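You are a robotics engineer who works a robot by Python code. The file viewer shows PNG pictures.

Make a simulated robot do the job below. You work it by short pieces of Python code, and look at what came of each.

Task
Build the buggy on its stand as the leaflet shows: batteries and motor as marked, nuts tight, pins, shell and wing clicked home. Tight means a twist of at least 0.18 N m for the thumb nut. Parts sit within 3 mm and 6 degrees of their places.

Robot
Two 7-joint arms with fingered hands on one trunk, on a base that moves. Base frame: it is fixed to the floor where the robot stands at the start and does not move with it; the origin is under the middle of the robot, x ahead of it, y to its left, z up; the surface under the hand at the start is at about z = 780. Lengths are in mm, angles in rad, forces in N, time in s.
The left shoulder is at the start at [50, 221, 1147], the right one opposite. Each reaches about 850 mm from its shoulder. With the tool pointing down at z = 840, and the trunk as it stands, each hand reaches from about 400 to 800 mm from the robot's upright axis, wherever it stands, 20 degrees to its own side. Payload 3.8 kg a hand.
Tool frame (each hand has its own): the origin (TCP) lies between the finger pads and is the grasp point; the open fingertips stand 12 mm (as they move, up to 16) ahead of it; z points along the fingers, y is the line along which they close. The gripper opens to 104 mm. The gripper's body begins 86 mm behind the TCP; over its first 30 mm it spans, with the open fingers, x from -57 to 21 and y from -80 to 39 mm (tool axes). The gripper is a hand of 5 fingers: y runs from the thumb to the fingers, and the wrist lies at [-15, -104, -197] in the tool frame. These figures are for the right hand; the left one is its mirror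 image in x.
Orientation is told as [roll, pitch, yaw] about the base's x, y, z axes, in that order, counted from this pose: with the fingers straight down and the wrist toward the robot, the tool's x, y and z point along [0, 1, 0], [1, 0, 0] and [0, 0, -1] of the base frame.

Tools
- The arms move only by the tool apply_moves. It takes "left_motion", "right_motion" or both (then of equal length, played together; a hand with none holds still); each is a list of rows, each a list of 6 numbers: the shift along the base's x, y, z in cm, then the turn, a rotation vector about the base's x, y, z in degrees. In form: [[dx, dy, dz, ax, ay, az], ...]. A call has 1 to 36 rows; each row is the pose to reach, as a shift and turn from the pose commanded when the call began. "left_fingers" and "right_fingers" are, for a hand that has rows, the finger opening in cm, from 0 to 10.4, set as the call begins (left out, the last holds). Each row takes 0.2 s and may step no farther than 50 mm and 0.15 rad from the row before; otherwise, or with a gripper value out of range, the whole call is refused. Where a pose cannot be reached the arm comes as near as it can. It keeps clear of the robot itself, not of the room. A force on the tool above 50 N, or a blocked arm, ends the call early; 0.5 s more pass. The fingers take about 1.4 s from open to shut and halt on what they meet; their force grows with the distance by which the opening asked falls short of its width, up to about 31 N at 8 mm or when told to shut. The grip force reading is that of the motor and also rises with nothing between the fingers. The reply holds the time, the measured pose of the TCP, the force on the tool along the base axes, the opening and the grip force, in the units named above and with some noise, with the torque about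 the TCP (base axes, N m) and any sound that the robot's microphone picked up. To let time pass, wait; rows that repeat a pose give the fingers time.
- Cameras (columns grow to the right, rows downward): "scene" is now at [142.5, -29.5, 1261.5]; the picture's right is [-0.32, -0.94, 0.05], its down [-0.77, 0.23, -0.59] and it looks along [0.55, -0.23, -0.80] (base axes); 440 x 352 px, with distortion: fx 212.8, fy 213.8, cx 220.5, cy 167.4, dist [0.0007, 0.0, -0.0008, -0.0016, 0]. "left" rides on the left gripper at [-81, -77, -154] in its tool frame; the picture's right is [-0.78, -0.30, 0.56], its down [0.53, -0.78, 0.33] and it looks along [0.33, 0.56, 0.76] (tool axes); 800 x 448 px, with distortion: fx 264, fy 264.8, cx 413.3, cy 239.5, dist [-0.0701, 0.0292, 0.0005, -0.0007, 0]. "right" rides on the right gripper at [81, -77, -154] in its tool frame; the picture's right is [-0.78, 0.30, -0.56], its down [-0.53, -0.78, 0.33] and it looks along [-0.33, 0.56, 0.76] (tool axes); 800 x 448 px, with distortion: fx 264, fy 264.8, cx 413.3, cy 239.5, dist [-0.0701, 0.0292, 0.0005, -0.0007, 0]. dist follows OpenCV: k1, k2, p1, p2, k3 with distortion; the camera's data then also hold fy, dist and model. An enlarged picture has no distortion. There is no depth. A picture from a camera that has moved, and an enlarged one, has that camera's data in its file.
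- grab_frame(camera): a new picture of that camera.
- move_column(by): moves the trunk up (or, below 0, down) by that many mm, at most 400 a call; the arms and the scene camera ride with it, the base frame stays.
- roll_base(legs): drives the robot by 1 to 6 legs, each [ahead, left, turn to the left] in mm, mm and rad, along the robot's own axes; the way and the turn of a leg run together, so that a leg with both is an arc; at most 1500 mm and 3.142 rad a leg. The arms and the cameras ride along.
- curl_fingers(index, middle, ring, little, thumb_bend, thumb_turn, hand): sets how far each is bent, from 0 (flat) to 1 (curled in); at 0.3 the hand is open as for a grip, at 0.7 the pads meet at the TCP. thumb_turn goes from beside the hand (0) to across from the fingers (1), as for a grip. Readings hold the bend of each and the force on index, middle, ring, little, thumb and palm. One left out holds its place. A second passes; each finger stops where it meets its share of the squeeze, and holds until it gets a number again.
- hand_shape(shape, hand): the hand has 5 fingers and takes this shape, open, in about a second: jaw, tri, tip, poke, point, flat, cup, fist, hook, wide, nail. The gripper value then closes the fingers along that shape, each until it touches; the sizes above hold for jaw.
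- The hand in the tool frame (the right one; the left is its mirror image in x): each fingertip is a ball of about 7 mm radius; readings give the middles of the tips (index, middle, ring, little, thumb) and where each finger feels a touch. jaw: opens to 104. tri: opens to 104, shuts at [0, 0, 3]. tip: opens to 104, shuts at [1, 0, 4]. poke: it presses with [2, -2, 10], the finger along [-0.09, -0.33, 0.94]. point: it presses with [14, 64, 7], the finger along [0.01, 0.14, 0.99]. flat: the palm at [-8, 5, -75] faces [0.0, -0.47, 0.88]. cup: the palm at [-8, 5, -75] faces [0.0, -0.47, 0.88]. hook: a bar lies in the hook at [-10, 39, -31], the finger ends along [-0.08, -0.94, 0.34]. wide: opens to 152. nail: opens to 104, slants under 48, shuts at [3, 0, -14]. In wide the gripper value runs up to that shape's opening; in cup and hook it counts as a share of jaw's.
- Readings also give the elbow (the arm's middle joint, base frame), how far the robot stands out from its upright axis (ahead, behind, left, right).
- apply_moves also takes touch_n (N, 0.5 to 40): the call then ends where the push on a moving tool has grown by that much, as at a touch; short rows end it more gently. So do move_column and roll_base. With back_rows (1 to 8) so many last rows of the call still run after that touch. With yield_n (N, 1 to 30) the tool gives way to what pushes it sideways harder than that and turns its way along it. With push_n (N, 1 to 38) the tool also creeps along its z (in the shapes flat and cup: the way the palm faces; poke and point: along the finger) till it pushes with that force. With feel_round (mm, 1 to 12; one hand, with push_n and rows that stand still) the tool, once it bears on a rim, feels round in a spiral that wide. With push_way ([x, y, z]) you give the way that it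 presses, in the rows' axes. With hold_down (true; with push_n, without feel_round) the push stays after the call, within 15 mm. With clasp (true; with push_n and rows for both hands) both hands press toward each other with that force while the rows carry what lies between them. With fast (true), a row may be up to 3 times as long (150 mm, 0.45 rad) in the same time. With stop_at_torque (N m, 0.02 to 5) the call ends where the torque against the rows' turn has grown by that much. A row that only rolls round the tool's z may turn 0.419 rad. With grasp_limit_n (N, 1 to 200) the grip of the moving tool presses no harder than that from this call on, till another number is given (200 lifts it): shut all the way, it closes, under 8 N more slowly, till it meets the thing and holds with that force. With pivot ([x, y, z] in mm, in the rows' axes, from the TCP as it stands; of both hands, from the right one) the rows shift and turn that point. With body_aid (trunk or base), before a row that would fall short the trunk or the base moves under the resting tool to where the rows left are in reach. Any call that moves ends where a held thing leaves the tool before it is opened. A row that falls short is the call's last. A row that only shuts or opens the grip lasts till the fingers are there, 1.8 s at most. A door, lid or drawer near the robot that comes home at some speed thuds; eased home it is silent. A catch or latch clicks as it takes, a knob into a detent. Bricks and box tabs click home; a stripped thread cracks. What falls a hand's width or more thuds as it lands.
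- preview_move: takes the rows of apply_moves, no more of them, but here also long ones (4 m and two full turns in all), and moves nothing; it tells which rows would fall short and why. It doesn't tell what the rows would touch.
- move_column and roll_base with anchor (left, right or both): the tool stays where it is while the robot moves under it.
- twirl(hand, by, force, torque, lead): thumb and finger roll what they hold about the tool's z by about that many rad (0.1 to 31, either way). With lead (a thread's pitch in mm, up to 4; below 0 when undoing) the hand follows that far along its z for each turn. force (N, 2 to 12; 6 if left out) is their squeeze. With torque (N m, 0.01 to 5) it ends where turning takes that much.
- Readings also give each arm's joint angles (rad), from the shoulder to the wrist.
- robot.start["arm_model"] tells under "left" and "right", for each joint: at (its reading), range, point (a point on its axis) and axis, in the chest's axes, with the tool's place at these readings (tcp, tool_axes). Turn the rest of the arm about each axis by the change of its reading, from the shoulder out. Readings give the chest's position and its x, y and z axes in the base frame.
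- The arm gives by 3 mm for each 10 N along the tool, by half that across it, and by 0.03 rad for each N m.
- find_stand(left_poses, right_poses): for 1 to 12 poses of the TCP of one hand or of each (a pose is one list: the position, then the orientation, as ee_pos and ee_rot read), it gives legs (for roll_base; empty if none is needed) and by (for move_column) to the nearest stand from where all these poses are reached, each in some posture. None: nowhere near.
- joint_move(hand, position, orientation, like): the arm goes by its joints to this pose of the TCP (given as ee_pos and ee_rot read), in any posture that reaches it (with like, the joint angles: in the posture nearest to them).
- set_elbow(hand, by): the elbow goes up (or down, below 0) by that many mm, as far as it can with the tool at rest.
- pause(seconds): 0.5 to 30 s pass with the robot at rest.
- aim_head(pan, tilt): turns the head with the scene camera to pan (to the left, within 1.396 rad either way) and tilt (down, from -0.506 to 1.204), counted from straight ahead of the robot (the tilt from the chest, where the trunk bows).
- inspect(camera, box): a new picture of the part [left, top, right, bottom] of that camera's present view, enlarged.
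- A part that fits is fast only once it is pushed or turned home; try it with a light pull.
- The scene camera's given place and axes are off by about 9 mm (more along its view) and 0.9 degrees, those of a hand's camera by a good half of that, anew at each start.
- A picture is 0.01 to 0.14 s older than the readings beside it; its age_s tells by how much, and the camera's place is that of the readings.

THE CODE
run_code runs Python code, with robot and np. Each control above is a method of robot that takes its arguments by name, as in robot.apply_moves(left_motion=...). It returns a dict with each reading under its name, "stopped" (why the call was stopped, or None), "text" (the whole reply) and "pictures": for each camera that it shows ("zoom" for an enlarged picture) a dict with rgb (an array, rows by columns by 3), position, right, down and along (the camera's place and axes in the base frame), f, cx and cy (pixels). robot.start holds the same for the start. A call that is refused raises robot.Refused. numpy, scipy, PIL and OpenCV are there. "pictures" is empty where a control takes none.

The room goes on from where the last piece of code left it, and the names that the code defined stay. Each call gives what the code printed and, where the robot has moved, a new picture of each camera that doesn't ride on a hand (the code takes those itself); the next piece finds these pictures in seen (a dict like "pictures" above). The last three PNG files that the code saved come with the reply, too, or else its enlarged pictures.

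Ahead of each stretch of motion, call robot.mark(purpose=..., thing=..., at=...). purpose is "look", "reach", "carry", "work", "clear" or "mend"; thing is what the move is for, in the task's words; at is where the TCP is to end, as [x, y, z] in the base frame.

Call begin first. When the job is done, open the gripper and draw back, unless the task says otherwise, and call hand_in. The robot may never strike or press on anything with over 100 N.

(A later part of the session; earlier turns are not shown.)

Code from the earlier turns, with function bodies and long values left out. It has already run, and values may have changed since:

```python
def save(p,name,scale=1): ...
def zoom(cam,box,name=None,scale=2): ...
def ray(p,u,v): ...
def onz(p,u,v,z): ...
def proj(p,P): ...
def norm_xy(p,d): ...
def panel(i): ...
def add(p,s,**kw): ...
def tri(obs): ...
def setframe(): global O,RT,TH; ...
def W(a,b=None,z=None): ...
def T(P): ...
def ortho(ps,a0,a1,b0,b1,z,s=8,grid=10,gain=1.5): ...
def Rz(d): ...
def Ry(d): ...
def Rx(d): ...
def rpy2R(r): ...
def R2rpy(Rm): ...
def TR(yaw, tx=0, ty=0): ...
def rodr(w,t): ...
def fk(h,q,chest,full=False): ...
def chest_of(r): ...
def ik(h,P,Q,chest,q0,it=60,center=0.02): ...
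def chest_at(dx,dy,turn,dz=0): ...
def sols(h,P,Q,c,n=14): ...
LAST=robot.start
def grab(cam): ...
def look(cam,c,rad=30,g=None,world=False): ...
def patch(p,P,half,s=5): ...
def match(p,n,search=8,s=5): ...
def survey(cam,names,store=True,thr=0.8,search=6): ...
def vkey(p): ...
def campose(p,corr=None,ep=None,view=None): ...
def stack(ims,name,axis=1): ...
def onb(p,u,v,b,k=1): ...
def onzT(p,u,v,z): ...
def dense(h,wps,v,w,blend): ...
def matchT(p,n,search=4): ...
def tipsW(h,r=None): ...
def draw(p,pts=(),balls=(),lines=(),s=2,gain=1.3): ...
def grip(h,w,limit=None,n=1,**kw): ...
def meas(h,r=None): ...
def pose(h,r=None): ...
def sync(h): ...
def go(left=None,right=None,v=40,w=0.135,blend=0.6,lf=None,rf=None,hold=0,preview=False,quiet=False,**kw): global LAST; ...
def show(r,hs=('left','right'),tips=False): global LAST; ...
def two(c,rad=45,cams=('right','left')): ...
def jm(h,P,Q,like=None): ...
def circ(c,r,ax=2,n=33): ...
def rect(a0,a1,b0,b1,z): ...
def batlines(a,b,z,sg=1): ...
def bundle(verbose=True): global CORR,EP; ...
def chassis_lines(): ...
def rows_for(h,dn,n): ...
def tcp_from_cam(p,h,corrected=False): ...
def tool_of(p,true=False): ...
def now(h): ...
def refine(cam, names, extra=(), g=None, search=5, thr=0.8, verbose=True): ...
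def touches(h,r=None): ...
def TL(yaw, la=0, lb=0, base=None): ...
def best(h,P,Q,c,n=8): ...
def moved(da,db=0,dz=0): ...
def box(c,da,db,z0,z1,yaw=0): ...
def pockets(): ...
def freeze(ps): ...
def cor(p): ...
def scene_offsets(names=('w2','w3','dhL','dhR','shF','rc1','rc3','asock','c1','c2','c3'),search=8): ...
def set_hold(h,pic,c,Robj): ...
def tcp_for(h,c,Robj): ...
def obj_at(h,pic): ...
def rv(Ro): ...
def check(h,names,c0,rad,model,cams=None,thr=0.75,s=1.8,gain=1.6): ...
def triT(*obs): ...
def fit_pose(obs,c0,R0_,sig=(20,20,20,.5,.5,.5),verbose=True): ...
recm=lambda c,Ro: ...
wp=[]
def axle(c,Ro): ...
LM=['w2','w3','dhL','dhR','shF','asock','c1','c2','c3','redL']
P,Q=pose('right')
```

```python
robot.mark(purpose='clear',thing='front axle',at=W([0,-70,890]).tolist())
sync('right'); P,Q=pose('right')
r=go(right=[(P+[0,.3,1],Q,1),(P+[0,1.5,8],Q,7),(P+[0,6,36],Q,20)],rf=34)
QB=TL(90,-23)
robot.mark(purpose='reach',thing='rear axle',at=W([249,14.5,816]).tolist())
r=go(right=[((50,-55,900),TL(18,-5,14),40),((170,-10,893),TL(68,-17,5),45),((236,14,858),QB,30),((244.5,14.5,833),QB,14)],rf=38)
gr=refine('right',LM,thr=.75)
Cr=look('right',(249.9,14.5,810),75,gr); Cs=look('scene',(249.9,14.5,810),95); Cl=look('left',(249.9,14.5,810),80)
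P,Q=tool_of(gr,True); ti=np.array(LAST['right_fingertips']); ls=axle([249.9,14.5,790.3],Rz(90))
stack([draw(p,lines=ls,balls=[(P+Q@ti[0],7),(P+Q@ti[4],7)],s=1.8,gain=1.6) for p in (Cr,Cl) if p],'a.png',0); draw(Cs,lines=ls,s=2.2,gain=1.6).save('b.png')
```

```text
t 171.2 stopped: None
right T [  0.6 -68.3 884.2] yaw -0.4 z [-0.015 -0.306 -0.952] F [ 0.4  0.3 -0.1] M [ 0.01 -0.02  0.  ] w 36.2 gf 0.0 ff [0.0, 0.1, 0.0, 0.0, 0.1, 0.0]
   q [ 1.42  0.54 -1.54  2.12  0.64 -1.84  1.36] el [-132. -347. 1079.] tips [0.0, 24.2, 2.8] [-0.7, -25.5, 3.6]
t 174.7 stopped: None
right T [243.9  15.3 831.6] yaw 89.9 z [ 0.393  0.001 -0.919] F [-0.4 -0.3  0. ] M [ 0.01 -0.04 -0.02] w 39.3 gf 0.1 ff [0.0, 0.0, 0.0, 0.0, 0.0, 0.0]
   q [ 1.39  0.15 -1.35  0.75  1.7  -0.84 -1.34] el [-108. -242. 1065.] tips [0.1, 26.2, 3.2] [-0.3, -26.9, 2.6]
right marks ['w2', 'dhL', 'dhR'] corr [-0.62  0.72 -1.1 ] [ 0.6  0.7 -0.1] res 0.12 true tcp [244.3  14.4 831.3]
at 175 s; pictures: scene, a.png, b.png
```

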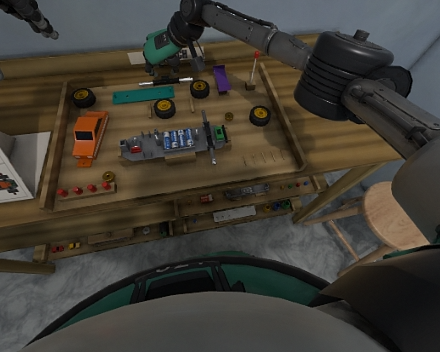

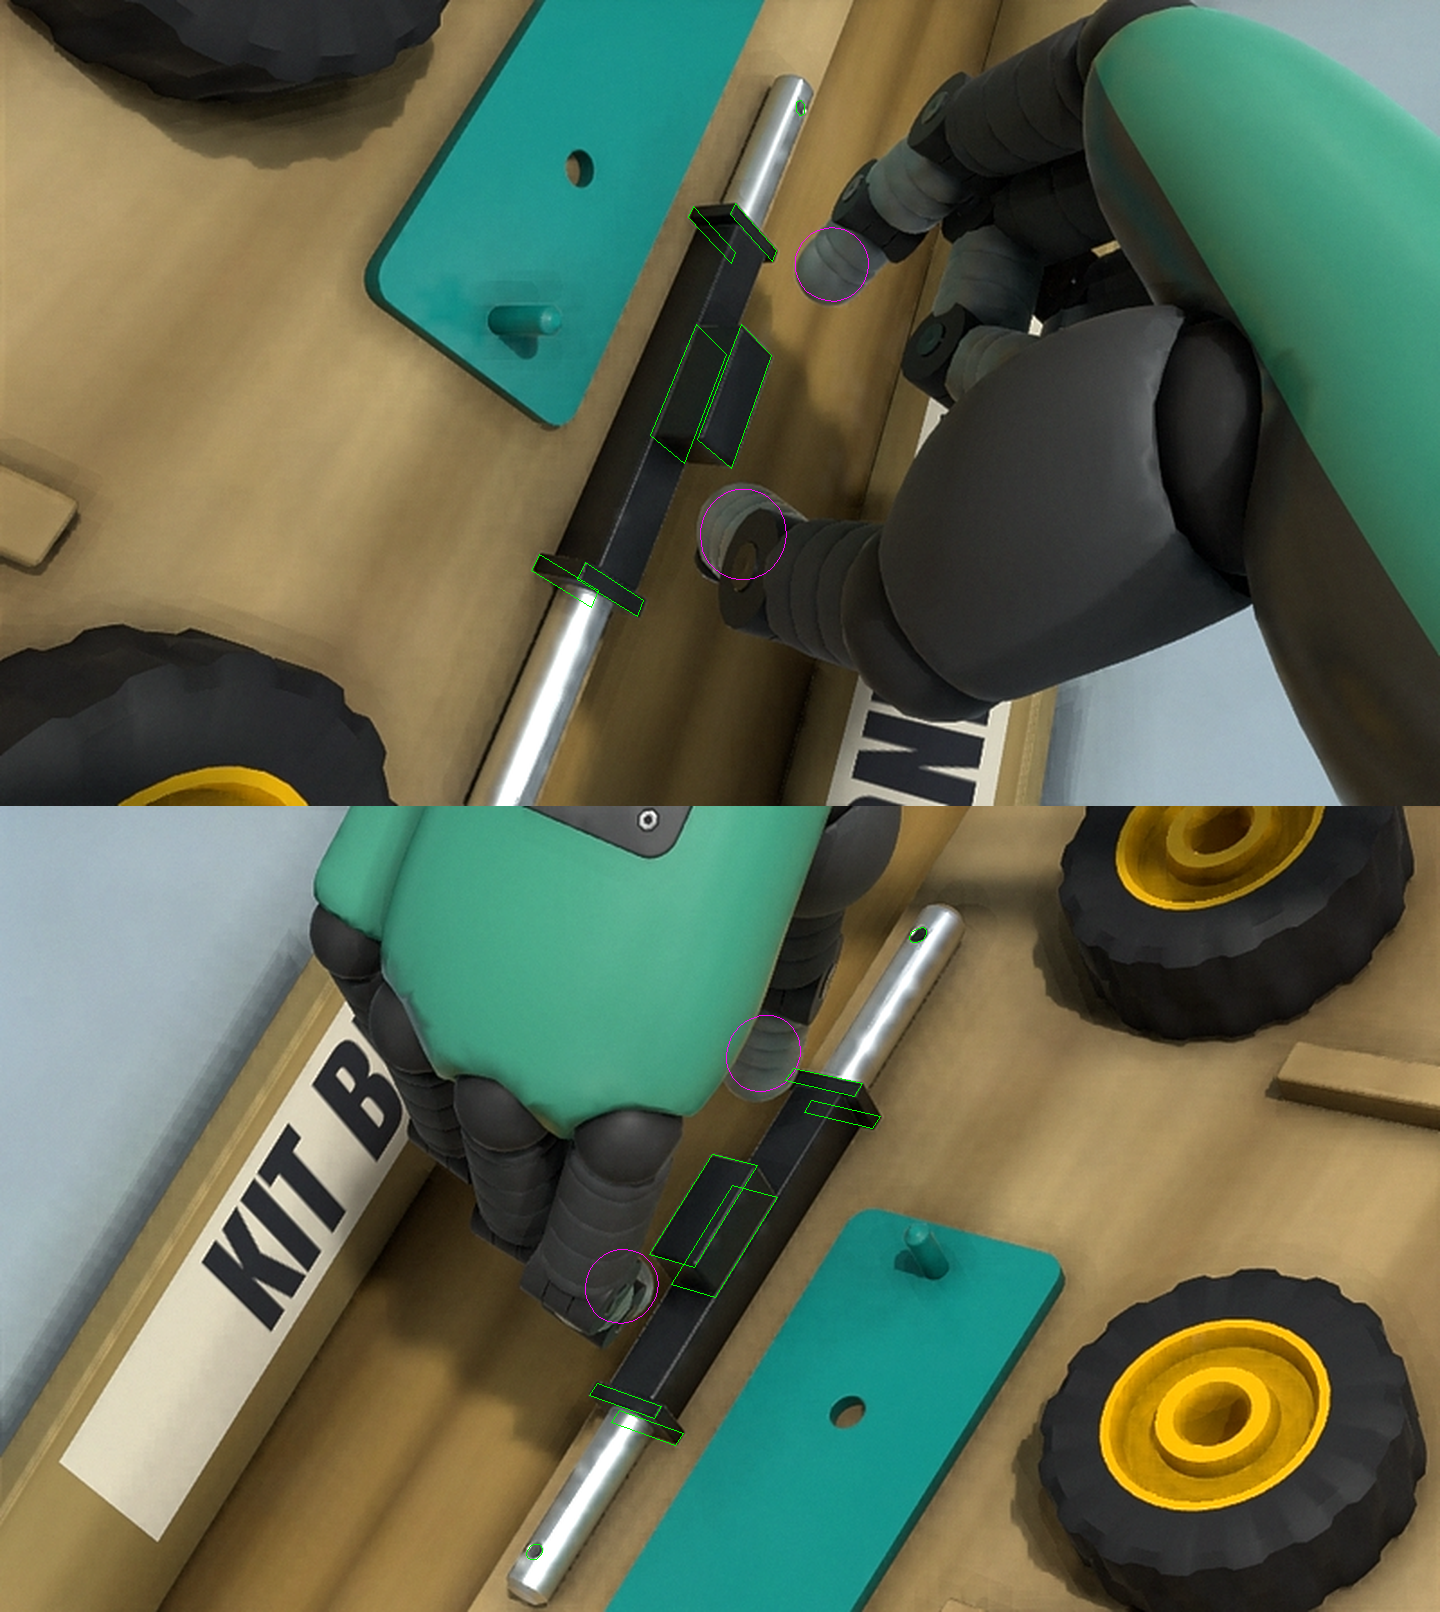

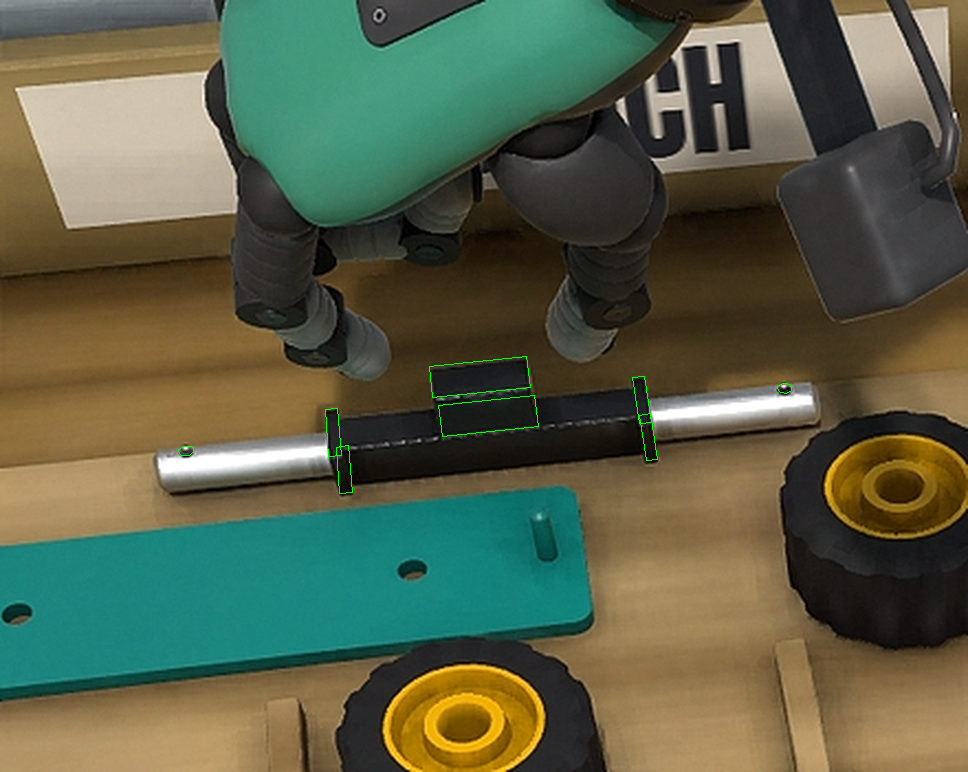

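```python
r=go(right=[((248.2,14.5,823),QB,7),((249,14.5,816),QB,3)],rf=35,touch_n=2.5); print(touches('right'))
r=grip('right',0,limit=10); print(touches('right'))
gr=refine('right',LM,thr=.75)
Cr=look('right',(249.9,14.5,810),75,gr); Cs=look('scene',(249.9,14.5,810),60)
draw(Cr,lines=ls,s=1.8,gain=1.6).save('a.png'); draw(Cs,lines=ls,s=2.2,gain=1.6).save('b.png')
```

```text
t 176.5 stopped: None
right T [249.5  15.5 815.6] yaw 89.9 z [ 0.393  0.001 -0.919] F [-0.8  0.9  0.6] M [-0.03  0.01 -0.02] w 36.5 gf 0.0 ff [0.1, 0.1, 0.0, 0.0, 0.5, 0.0]
   q [ 1.37  0.1  -1.32  0.65  1.72 -0.83 -1.42] el [-109. -232. 1061.] tips [-0.5, 24.6, 3.7] [0.5, -26.0, 3.0]
  > right_touch: [-, -, -, -, [3.6, -28.3, 12.0]]
[None, None, None, None, [3.6, -28.3, 12.0]]
t 177.2 stopped: None
right T [249.7  15.5 815.7] yaw 89.9 z [ 0.393  0.001 -0.919] F [-0.3 -0.4  1. ] M [ 0.02 -0.03 -0.01] w 26.4 gf 0.0 ff [1.0, 0.0, 0.0, 0.1, 0.4, 0.0]
   q [ 1.37  0.1  -1.32  0.65  1.72 -0.83 -1.42] el [-109. -232. 1061.] tips [-0.2, 20.2, 3.9] [-0.7, -20.3, 2.8]
  > right_touch: [[3.3, 21.3, 12.1], -, -, -, [1.8, -16.8, 7.0]]
[[3.3, 21.3, 12.1], None, None, None, [1.8, -16.8, 7.0]]
right marks ['dhR'] corr [-1.67  0.25 -0.18] [-0.2 -0.9 -0. ] res 0.05 true tcp [249.6  15.1 814.9]
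at 177 s; pictures: scene, a.png, b.png
```

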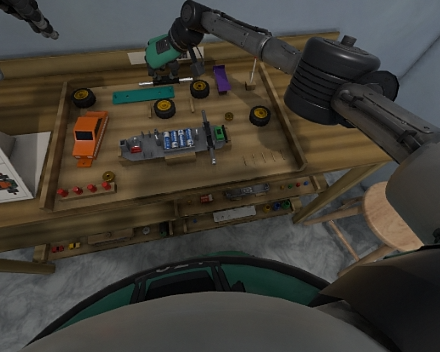

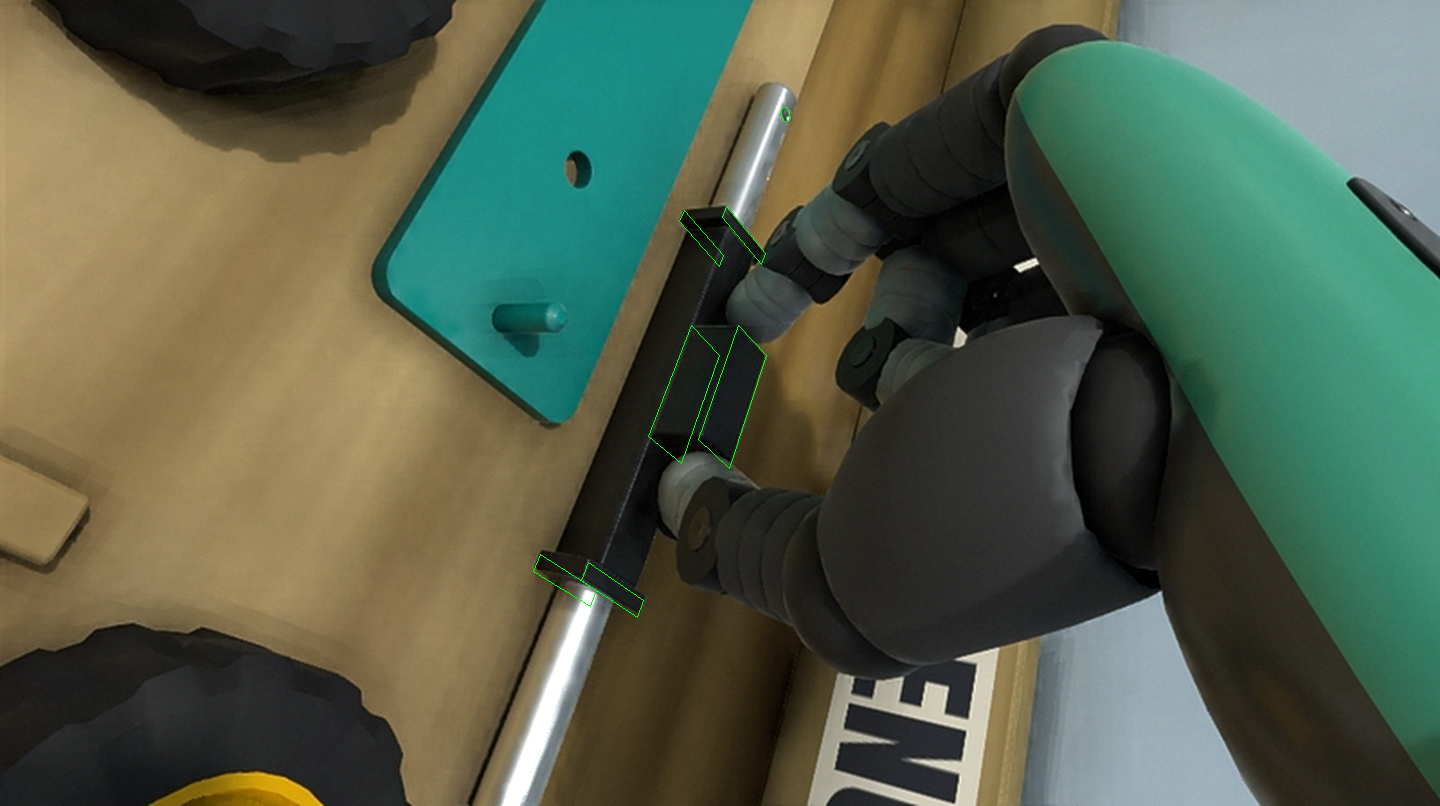

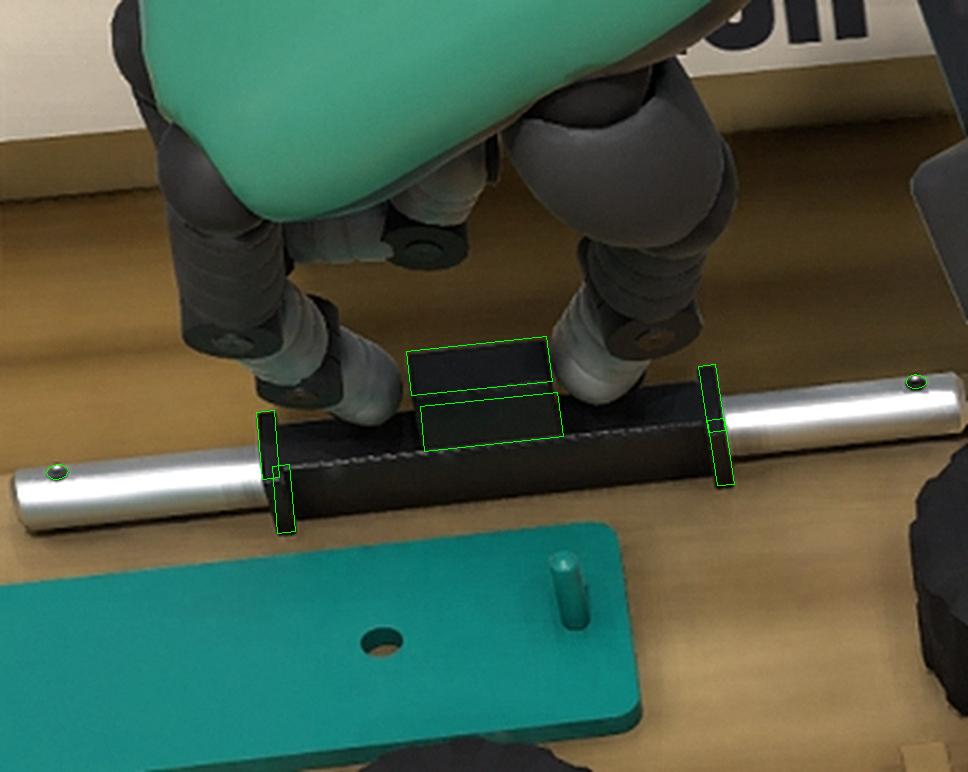

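```python
r=robot.pause(seconds=0.5); show(r,['right']); print(touches('right'))
```

```text
t 177.7 stopped: None
right T [249.6  15.4 815.6] yaw 89.9 z [ 0.393  0.001 -0.919] F [-0.7  0.7  0.8] M [-0.03  0.01  0.  ] w 21.5 gf 9.9 ff [3.5, 0.0, 0.0, 0.1, 4.5, 0.1]
   q [ 1.37  0.1  -1.32  0.65  1.72 -0.83 -1.42] el [-109. -232. 1061.] tips [0.5, 15.7, 4.5] [-0.5, -18.9, 3.1]
  > right_touch: [[0.5, 10.9, 4.4], -, -, -, [0.2, -15.5, 5.9]]
[[0.5, 10.9, 4.4], None, None, None, [0.2, -15.5, 5.9]]
at 178 s; pictures: scene
```

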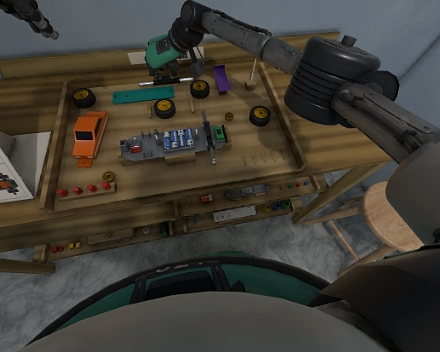

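```python
gr=refine('right',LM,thr=.7); set_hold('right',gr,[249.9,14.0,790.3],Rz(90))
P0=pose('right')[0]
robot.mark(purpose='carry',thing='rear axle',at=W([0,78,848]).tolist())
r=go(right=[(P0+[0,0,8],QB,4),(P0+[-6,0,28],QB,11)]); print(touches('right'))
c,Ro,Cr,Cl,Cs=check('right',LM,(244,14,828),85,axle)
```

```text
right marks ['w2', 'dhL', 'dhR'] corr [-1.65  0.42 -1.43] [ 0.7  0.3 -0.3] res 0.13 true tcp [248.9  14.3 815.7]
in hand [ 9.02 -0.41 23.74]
t 179.4 stopped: None
right T [243.1  15.3 843.6] yaw 89.8 z [ 0.395 -0.001 -0.919] F [-0.3 -0.3 -0.7] M [ 0.03 -0.01  0.06] w 20.5 gf 4.6 ff [3.9, 0.0, 0.0, 0.1, 4.0, 0.1]
   q [ 1.42  0.18 -1.38  0.8   1.72 -0.83 -1.3 ] el [-104. -252. 1074.] tips [1.5, 16.5, 4.6] [0.1, -18.8, 2.8]
  > right_touch: [[0.6, 12.4, 3.9], -, -, -, [0.1, -13.7, 3.6]]
[[0.6, 12.4, 3.9], None, None, None, [0.1, -13.7, 3.6]]
right marks ['w2', 'dhL', 'dhR'] corr [-0.71  0.8  -1.44] [0.  0.6 0.2] res 0.14 true tcp [243.3  13.  842.8]
object at [244.27  12.63 817.46] [-0.2   0.   90.01]
at 179 s; pictures: scene, a.png, b.png
```

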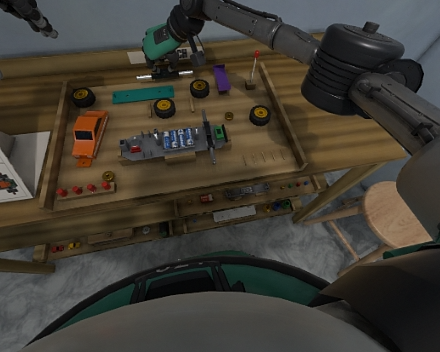

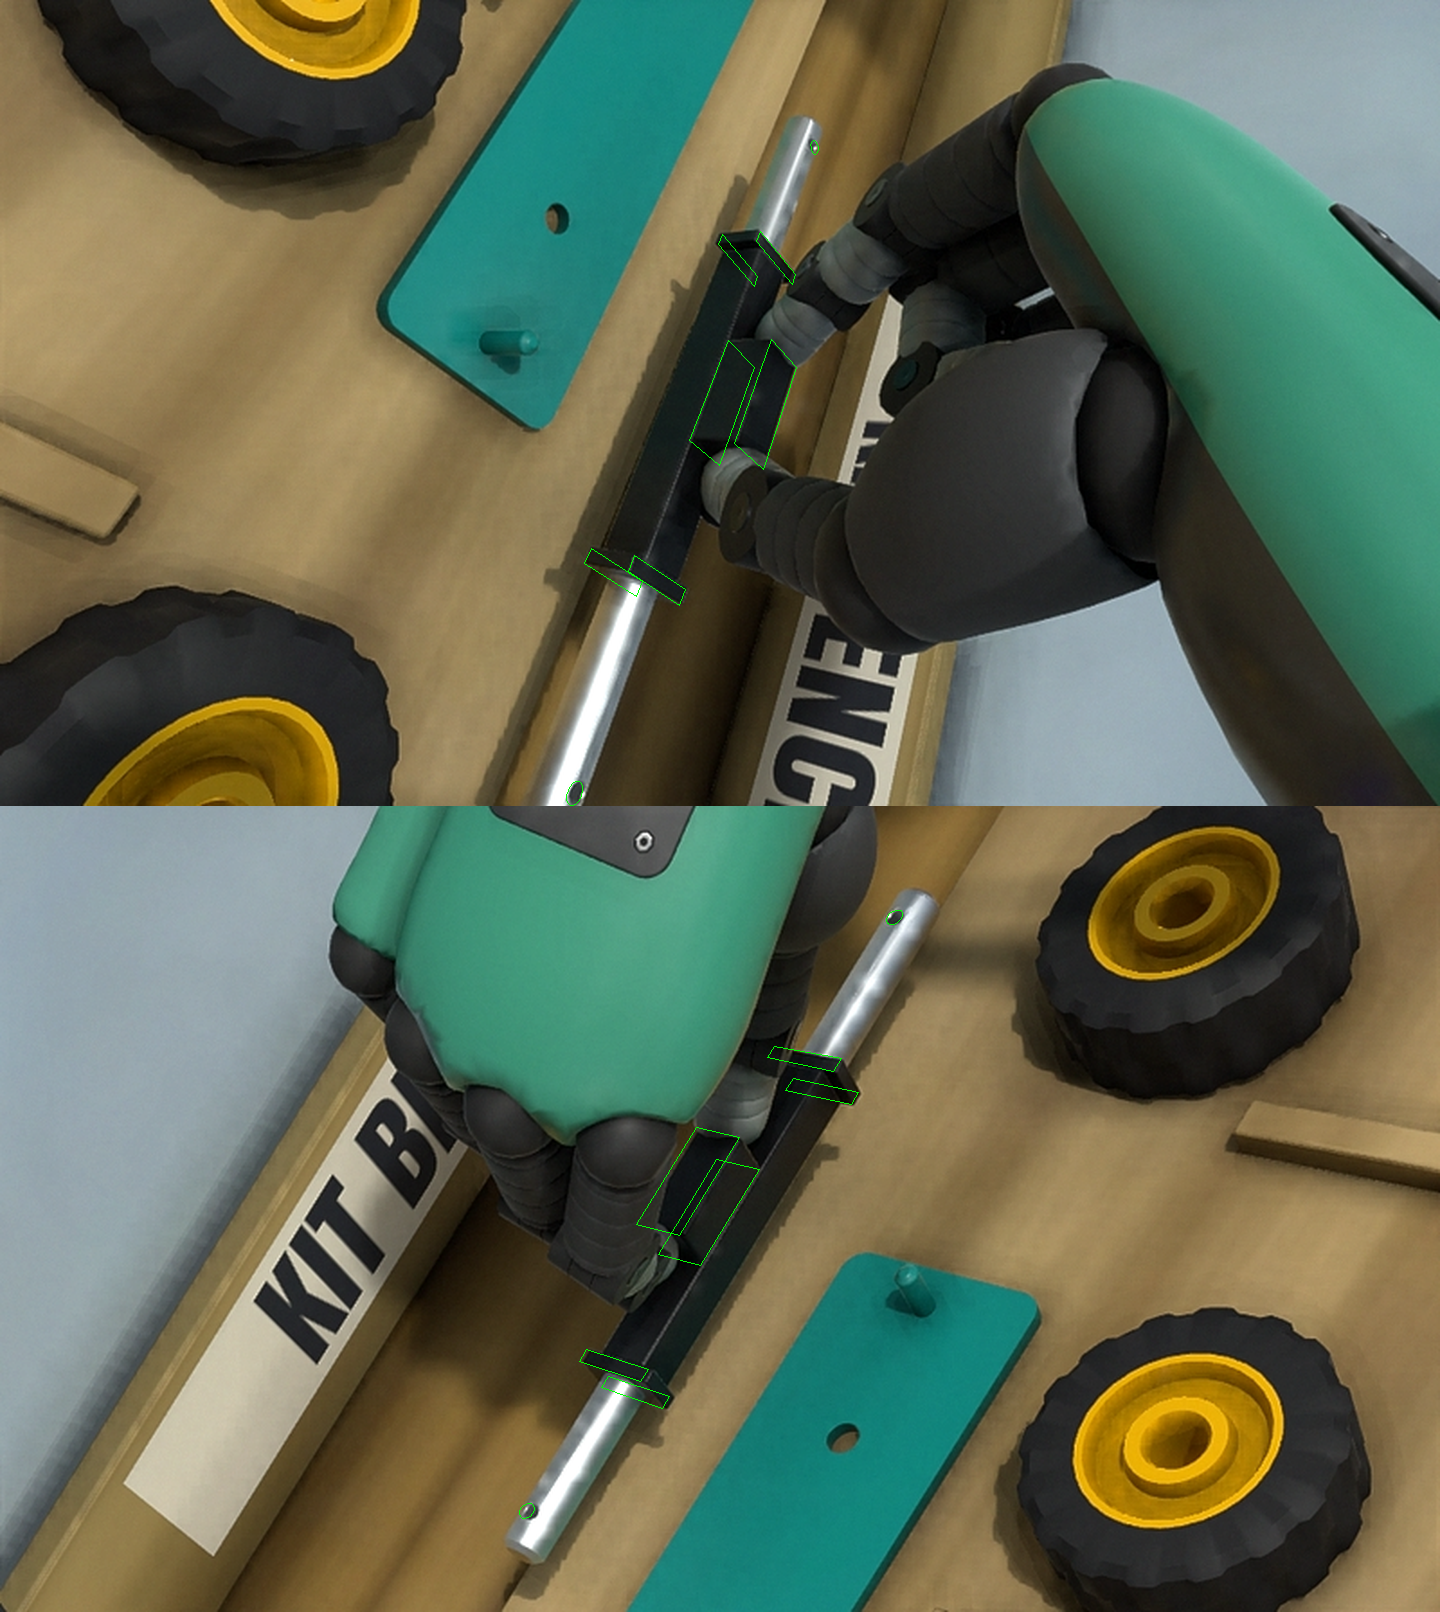

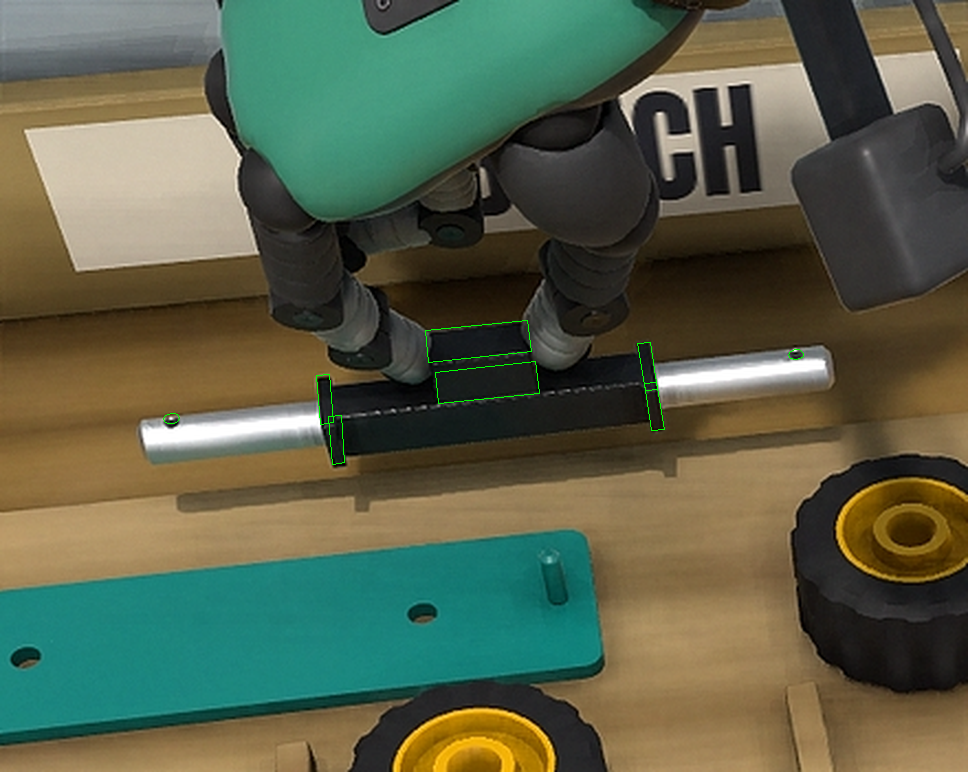

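```python
wp=[]
for c_,y_,v_ in [((200,32,860),78,35),((95,64,878),34,38),((10,74,870),2,26),((0,74,855),0,10),((0,74,845),0,5)]:
    P,Q=tcp_for('right',c_,Rz(y_)); wp.append((P,Q,v_))
print(wp[-1][0])
r=go(right=wp,w=.11); print(touches('right'))
c,Ro,Cr,Cl,Cs=check('right',LM,(0,75,845),70,lambda c,Ro:axle(c,Ro)+chassis_lines())
```

```text
[  0.30761641  74.96519397 870.38151155]
t 184.0 stopped: None
right T [  1.   75.4 869.2] yaw 0.2 z [ 0.002 -0.392 -0.92 ] F [-0.6 -0.4 -0.5] M [ 0.01 -0.01 -0.02] w 20.3 gf 4.5 ff [3.6, 0.1, 0.1, 0.1, 3.5, 0.0]
   q [ 1.47 -0.02 -1.65  1.63  0.68 -1.9   1.42] el [-103. -190. 1082.] tips [-0.3, 16.8, 3.9] [0.1, -18.8, 2.8]
  > right_touch: [[0.2, 12.6, 3.9], -, -, -, [0.6, -12.5, 2.7]]
[[0.2, 12.6, 3.9], None, None, None, [0.6, -12.5, 2.7]]
right marks ['shF', 'c2'] corr [-0.54 -1.03 -0.35] [ 2.3 -0.7 -1.9] res 0.15 true tcp [  2.6  76.9 869.1]
object at [  2.27  75.87 843.68] [-0.02  0.15  0.44]
at 184 s; pictures: scene, a.png, b.png
```

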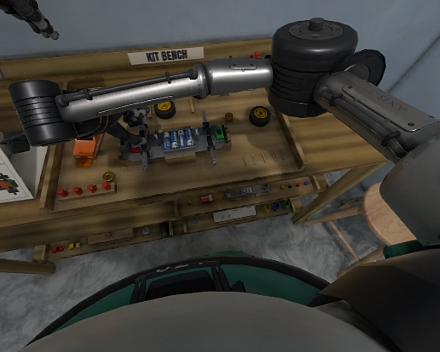

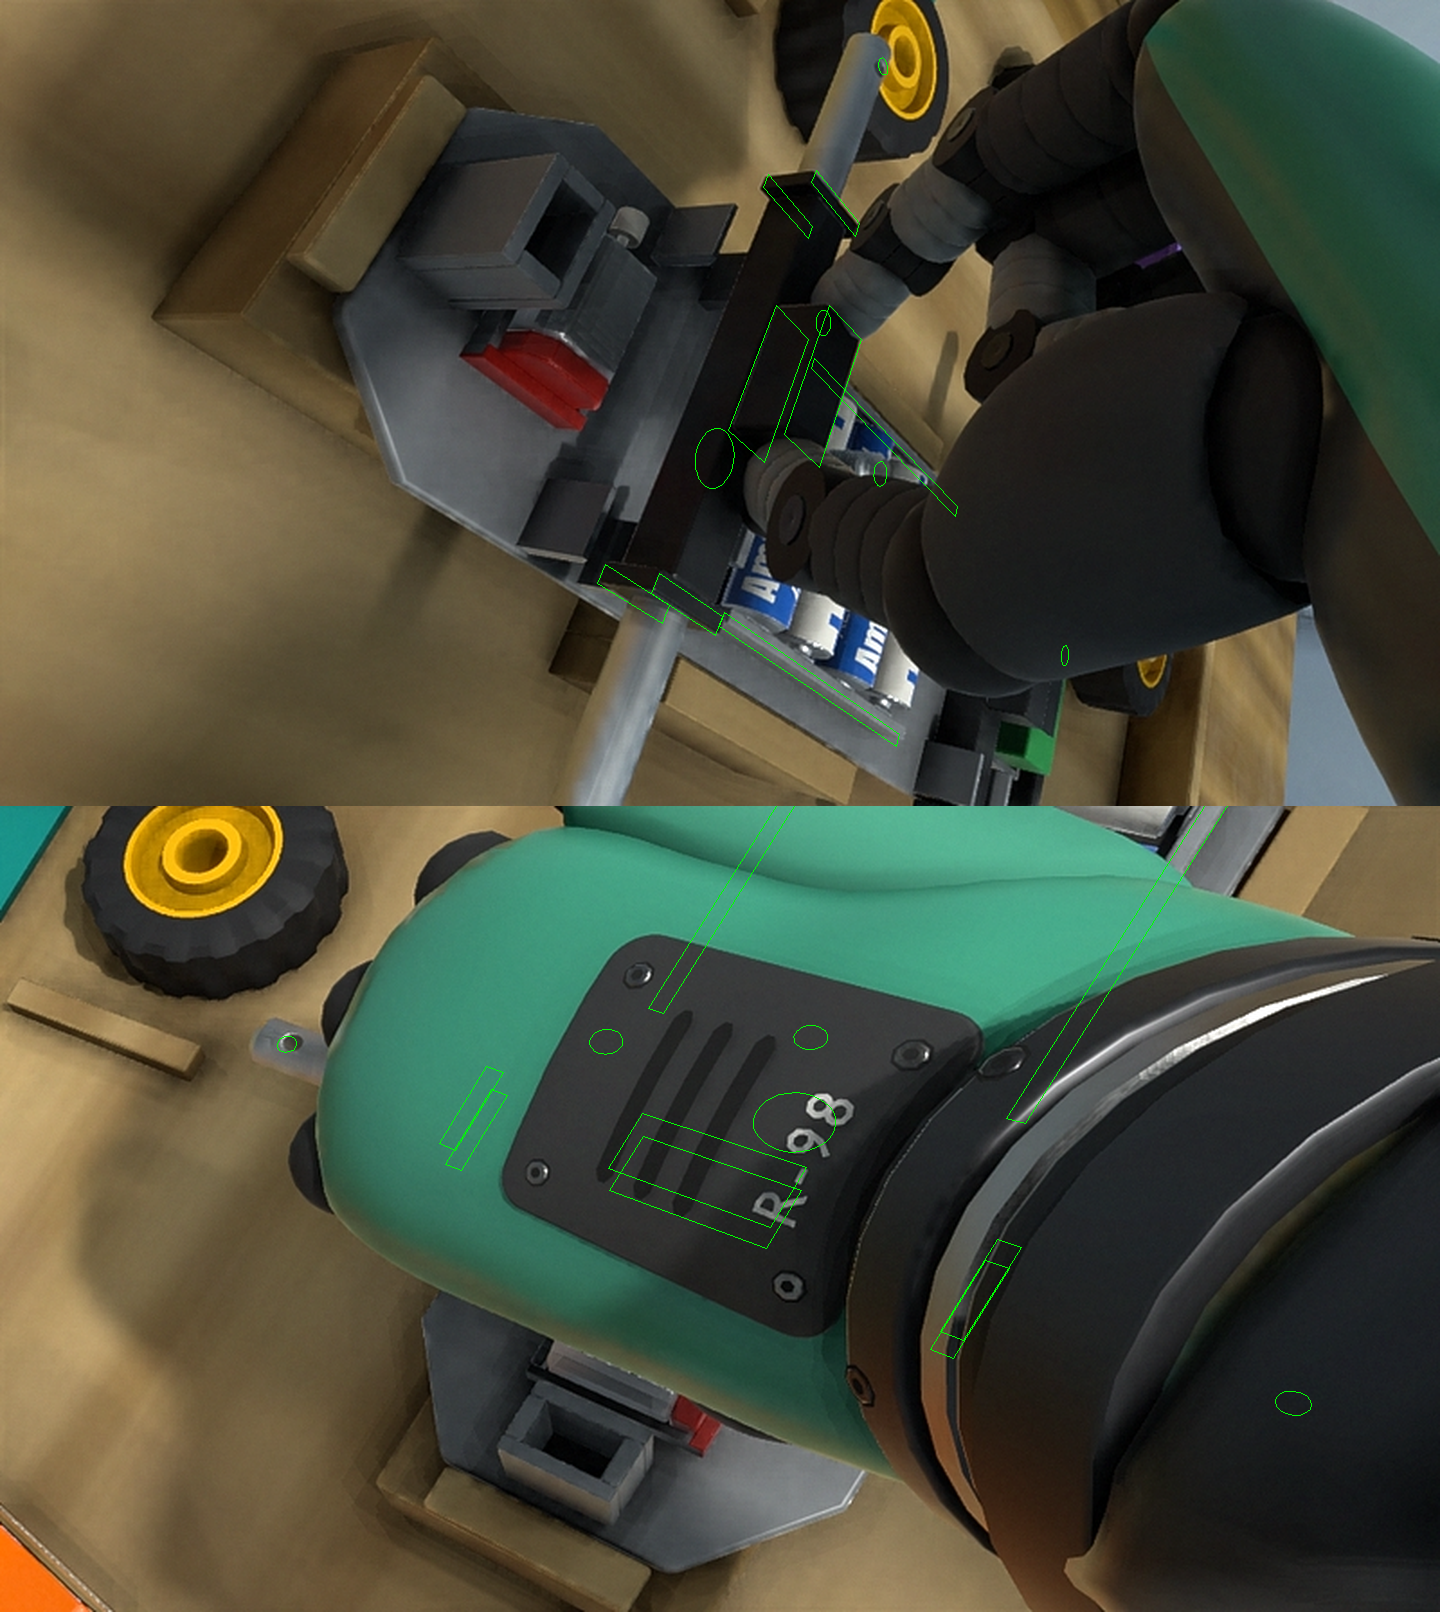

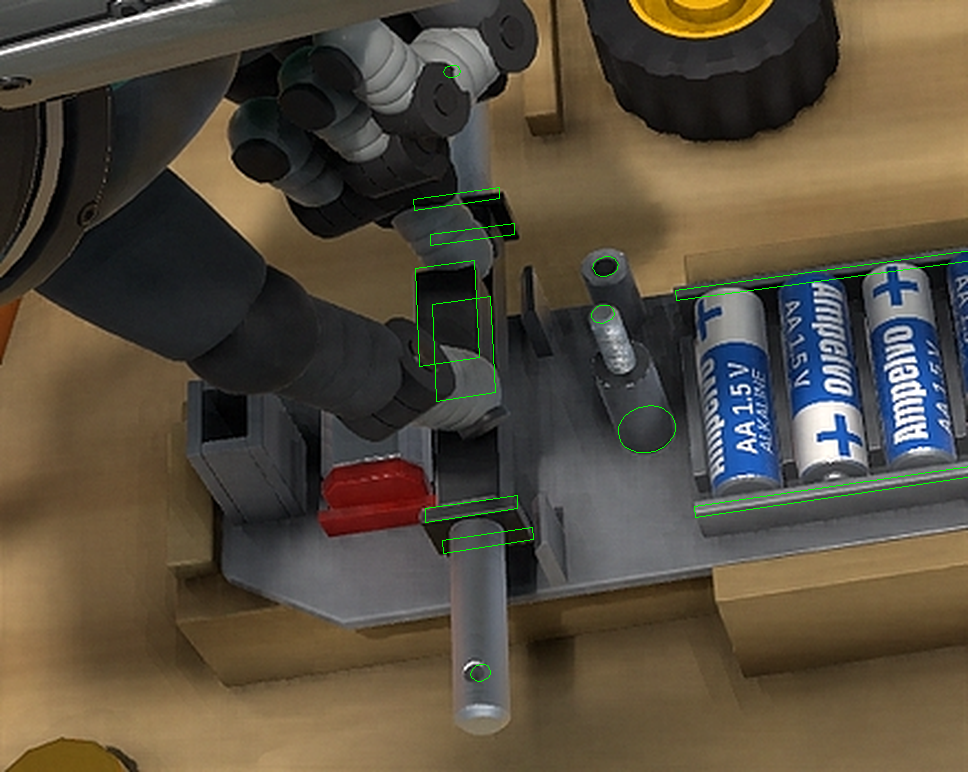

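```python
P,Q=pose('right')
r=go(right=[(P+[-1.8,-1,-.6],Q,2)])
c,Ro,Cr,Cl,Cs=check('right',LM,(0,75,840),62,lambda c,Ro:axle(c,Ro)+chassis_lines())
```

```text
t 185.0 stopped: None
right T [ -1.5  74.2 869.8] yaw 0.2 z [ 0.002 -0.392 -0.92 ] F [ 0.2 -0.3  0.1] M [ 0.03 -0.01  0.02] w 20.3 gf 4.7 ff [3.6, 0.0, 0.0, 0.1, 3.6, 0.0]
   q [ 1.47 -0.02 -1.65  1.64  0.68 -1.9   1.43] el [-104. -188. 1083.] tips [-0.3, 16.8, 3.9] [0.1, -18.8, 2.8]
  > right_touch: [[0.0, 12.1, 4.3], -, -, -, [0.2, -11.5, 2.2]]
right marks ['shF', 'c2'] corr [-0.41 -0.96  0.27] [ 2.7 -0.3 -2.9] res 0.22 true tcp [  0.4  75.8 868.9]
object at [  0.06  74.74 843.56] [-0.1   0.12  0.42]
at 185 s; pictures: scene, a.png, b.png
```

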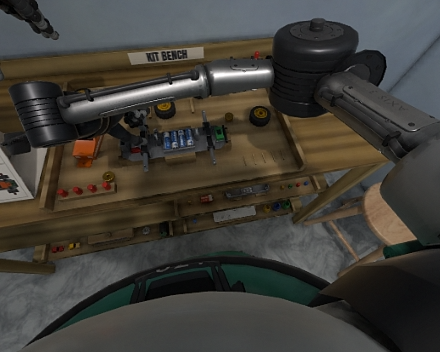

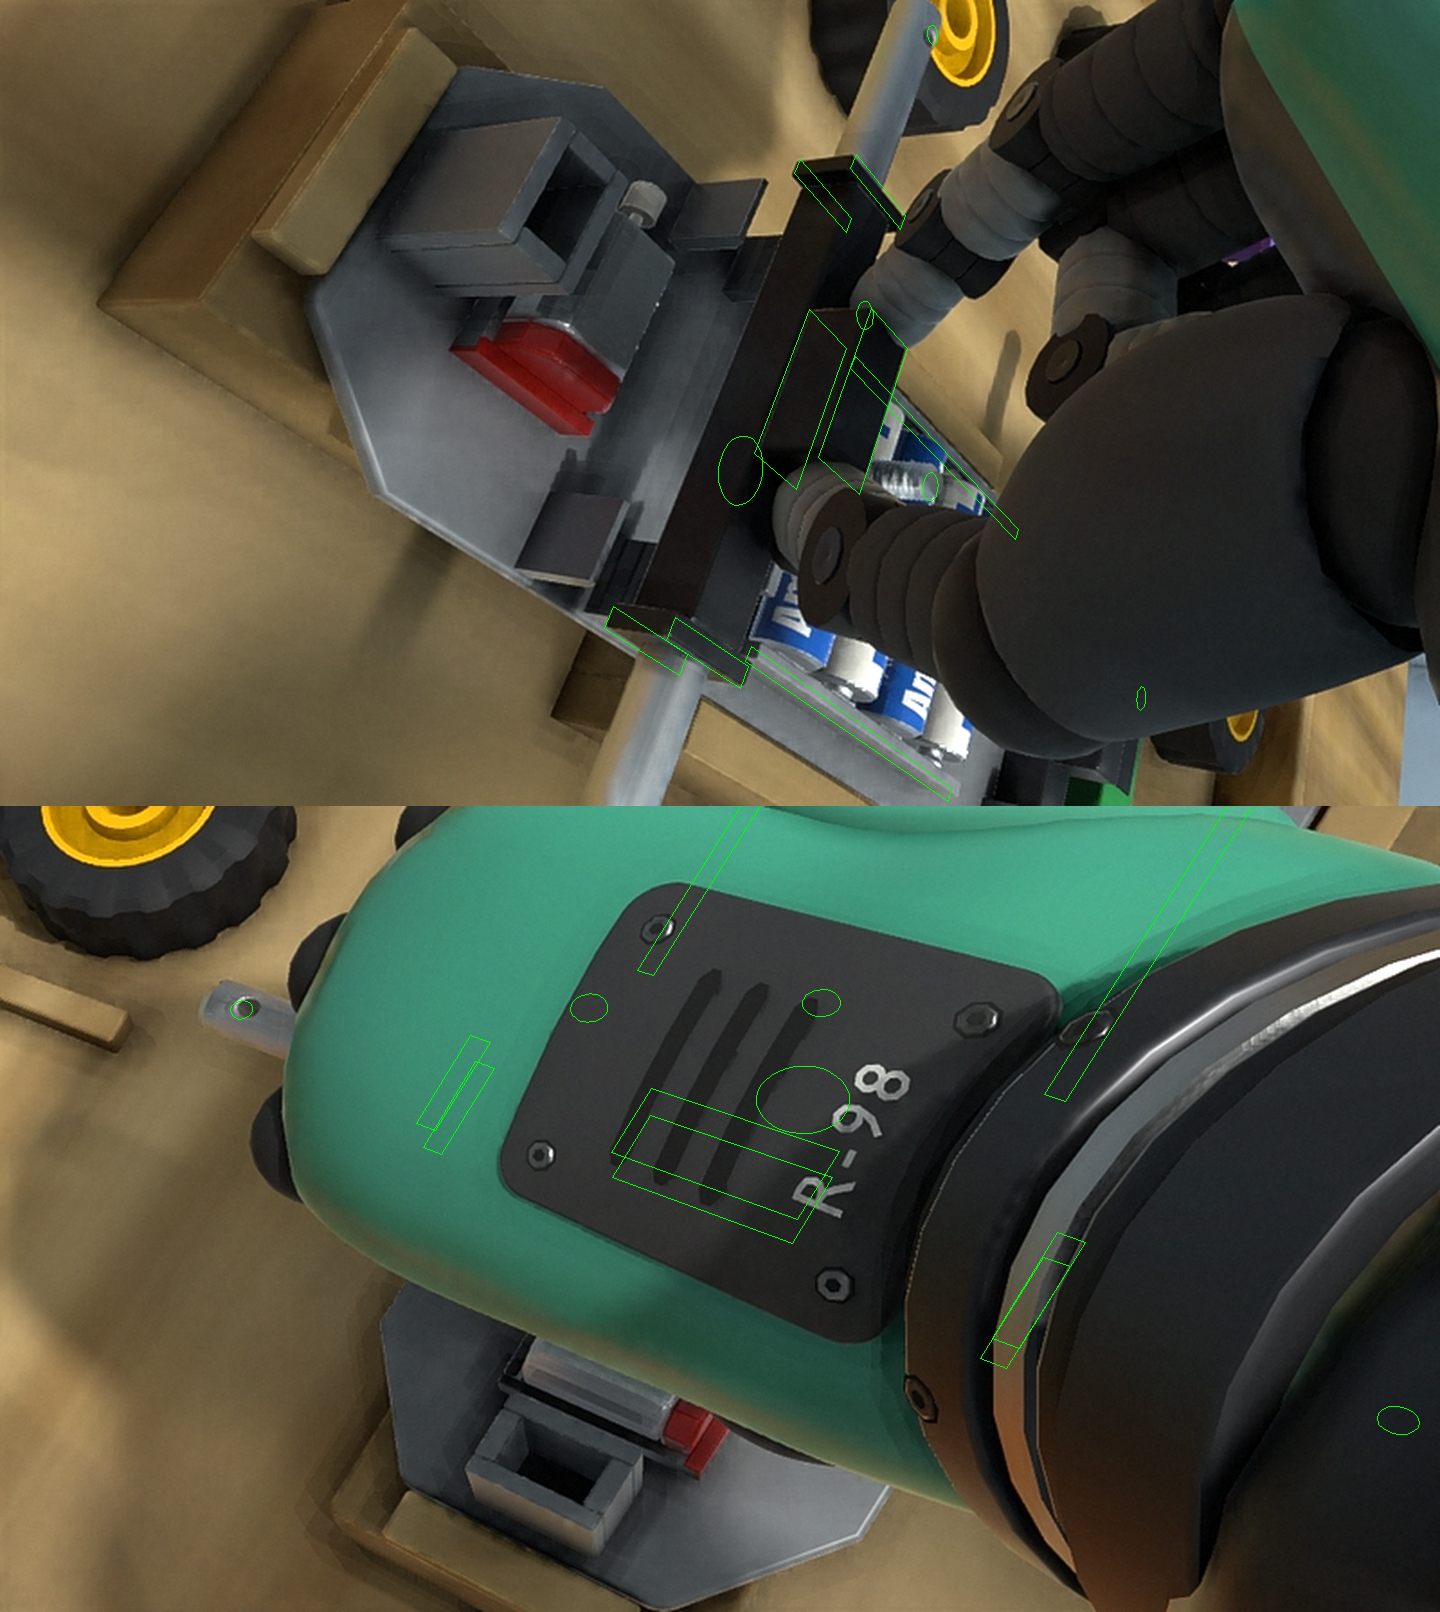

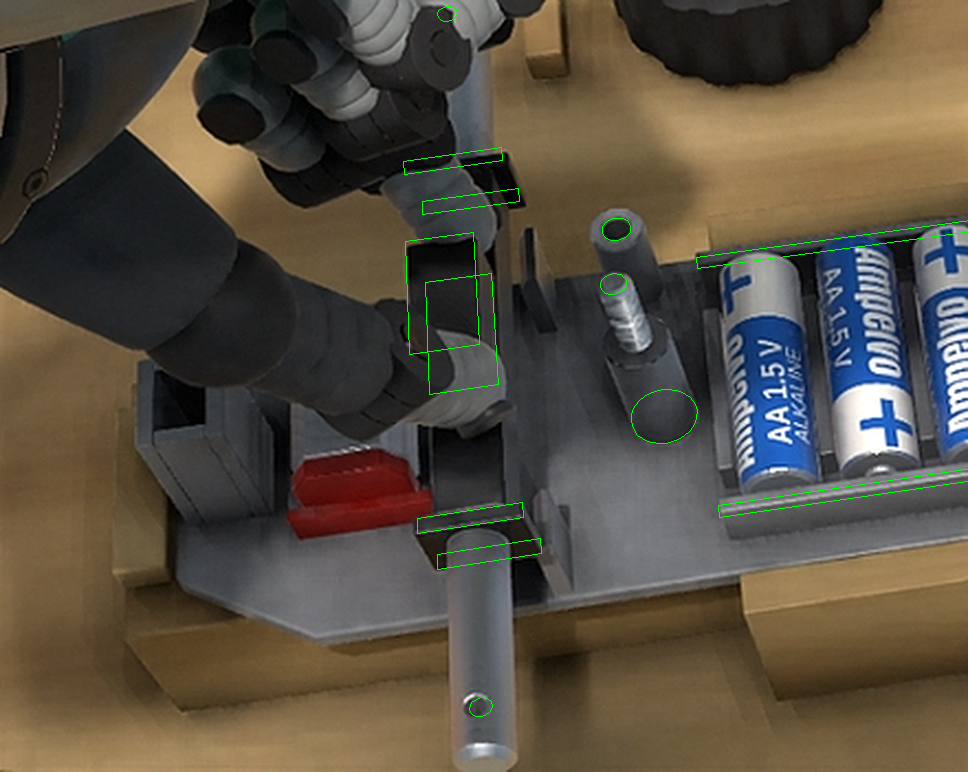

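```python
P,Q=pose('right')
r=go(right=[(P+[0,0,-22.5],Q,3.5)],touch_n=2.5); print(touches('right'))
c,Ro,Cr,Cl,Cs=check('right',LM,(0,75,830),62,lambda c,Ro:axle(c,Ro)+chassis_lines())
draw(Cr,lines=axle(c,Ro),s=1.6,gain=1.8).save('a.png')
```

```text
t 187.4 stopped: stopped in row 9 (right hand): the force on the tool changed by as much as was asked; the commanded pose now lies on the row's line, as far along as the tool got
right T [ -1.8  73.7 848.9] yaw 0.2 z [ 0.002 -0.392 -0.92 ] F [-0.7 -0.1 -0.6] M [ 0.03 -0.01  0.04] w 20.6 gf 5.6 ff [4.9, 0.0, 0.1, 0.0, 4.8, 0.1]
   q [ 1.44 -0.02 -1.68  1.61  0.65 -1.87  1.44] el [-106. -187. 1072.] tips [-0.3, 16.8, 3.9] [0.1, -18.8, 2.8]
  > right_touch: [[-0.2, 11.9, 4.2], -, -, -, [-0.6, -12.2, 3.0]]
  > stopped in row 9 (right hand): the force on the tool changed by as much as was asked; the commanded pose now lies on the row's line, as far along as the tool got
[[-0.2, 11.9, 4.2], None, None, None, [-0.6, -12.2, 3.0]]
right marks ['w2', 'shF', 'c2'] corr [-1.08 -0.43  0.03] [-0.2 -1.4 -1.3] res 0.59 true tcp [ -0.3  76.1 848.5]
object at [ -0.61  75.06 823.13] [-0.05  0.09  0.32]
at 187 s; pictures: scene, b.png, a.png
```

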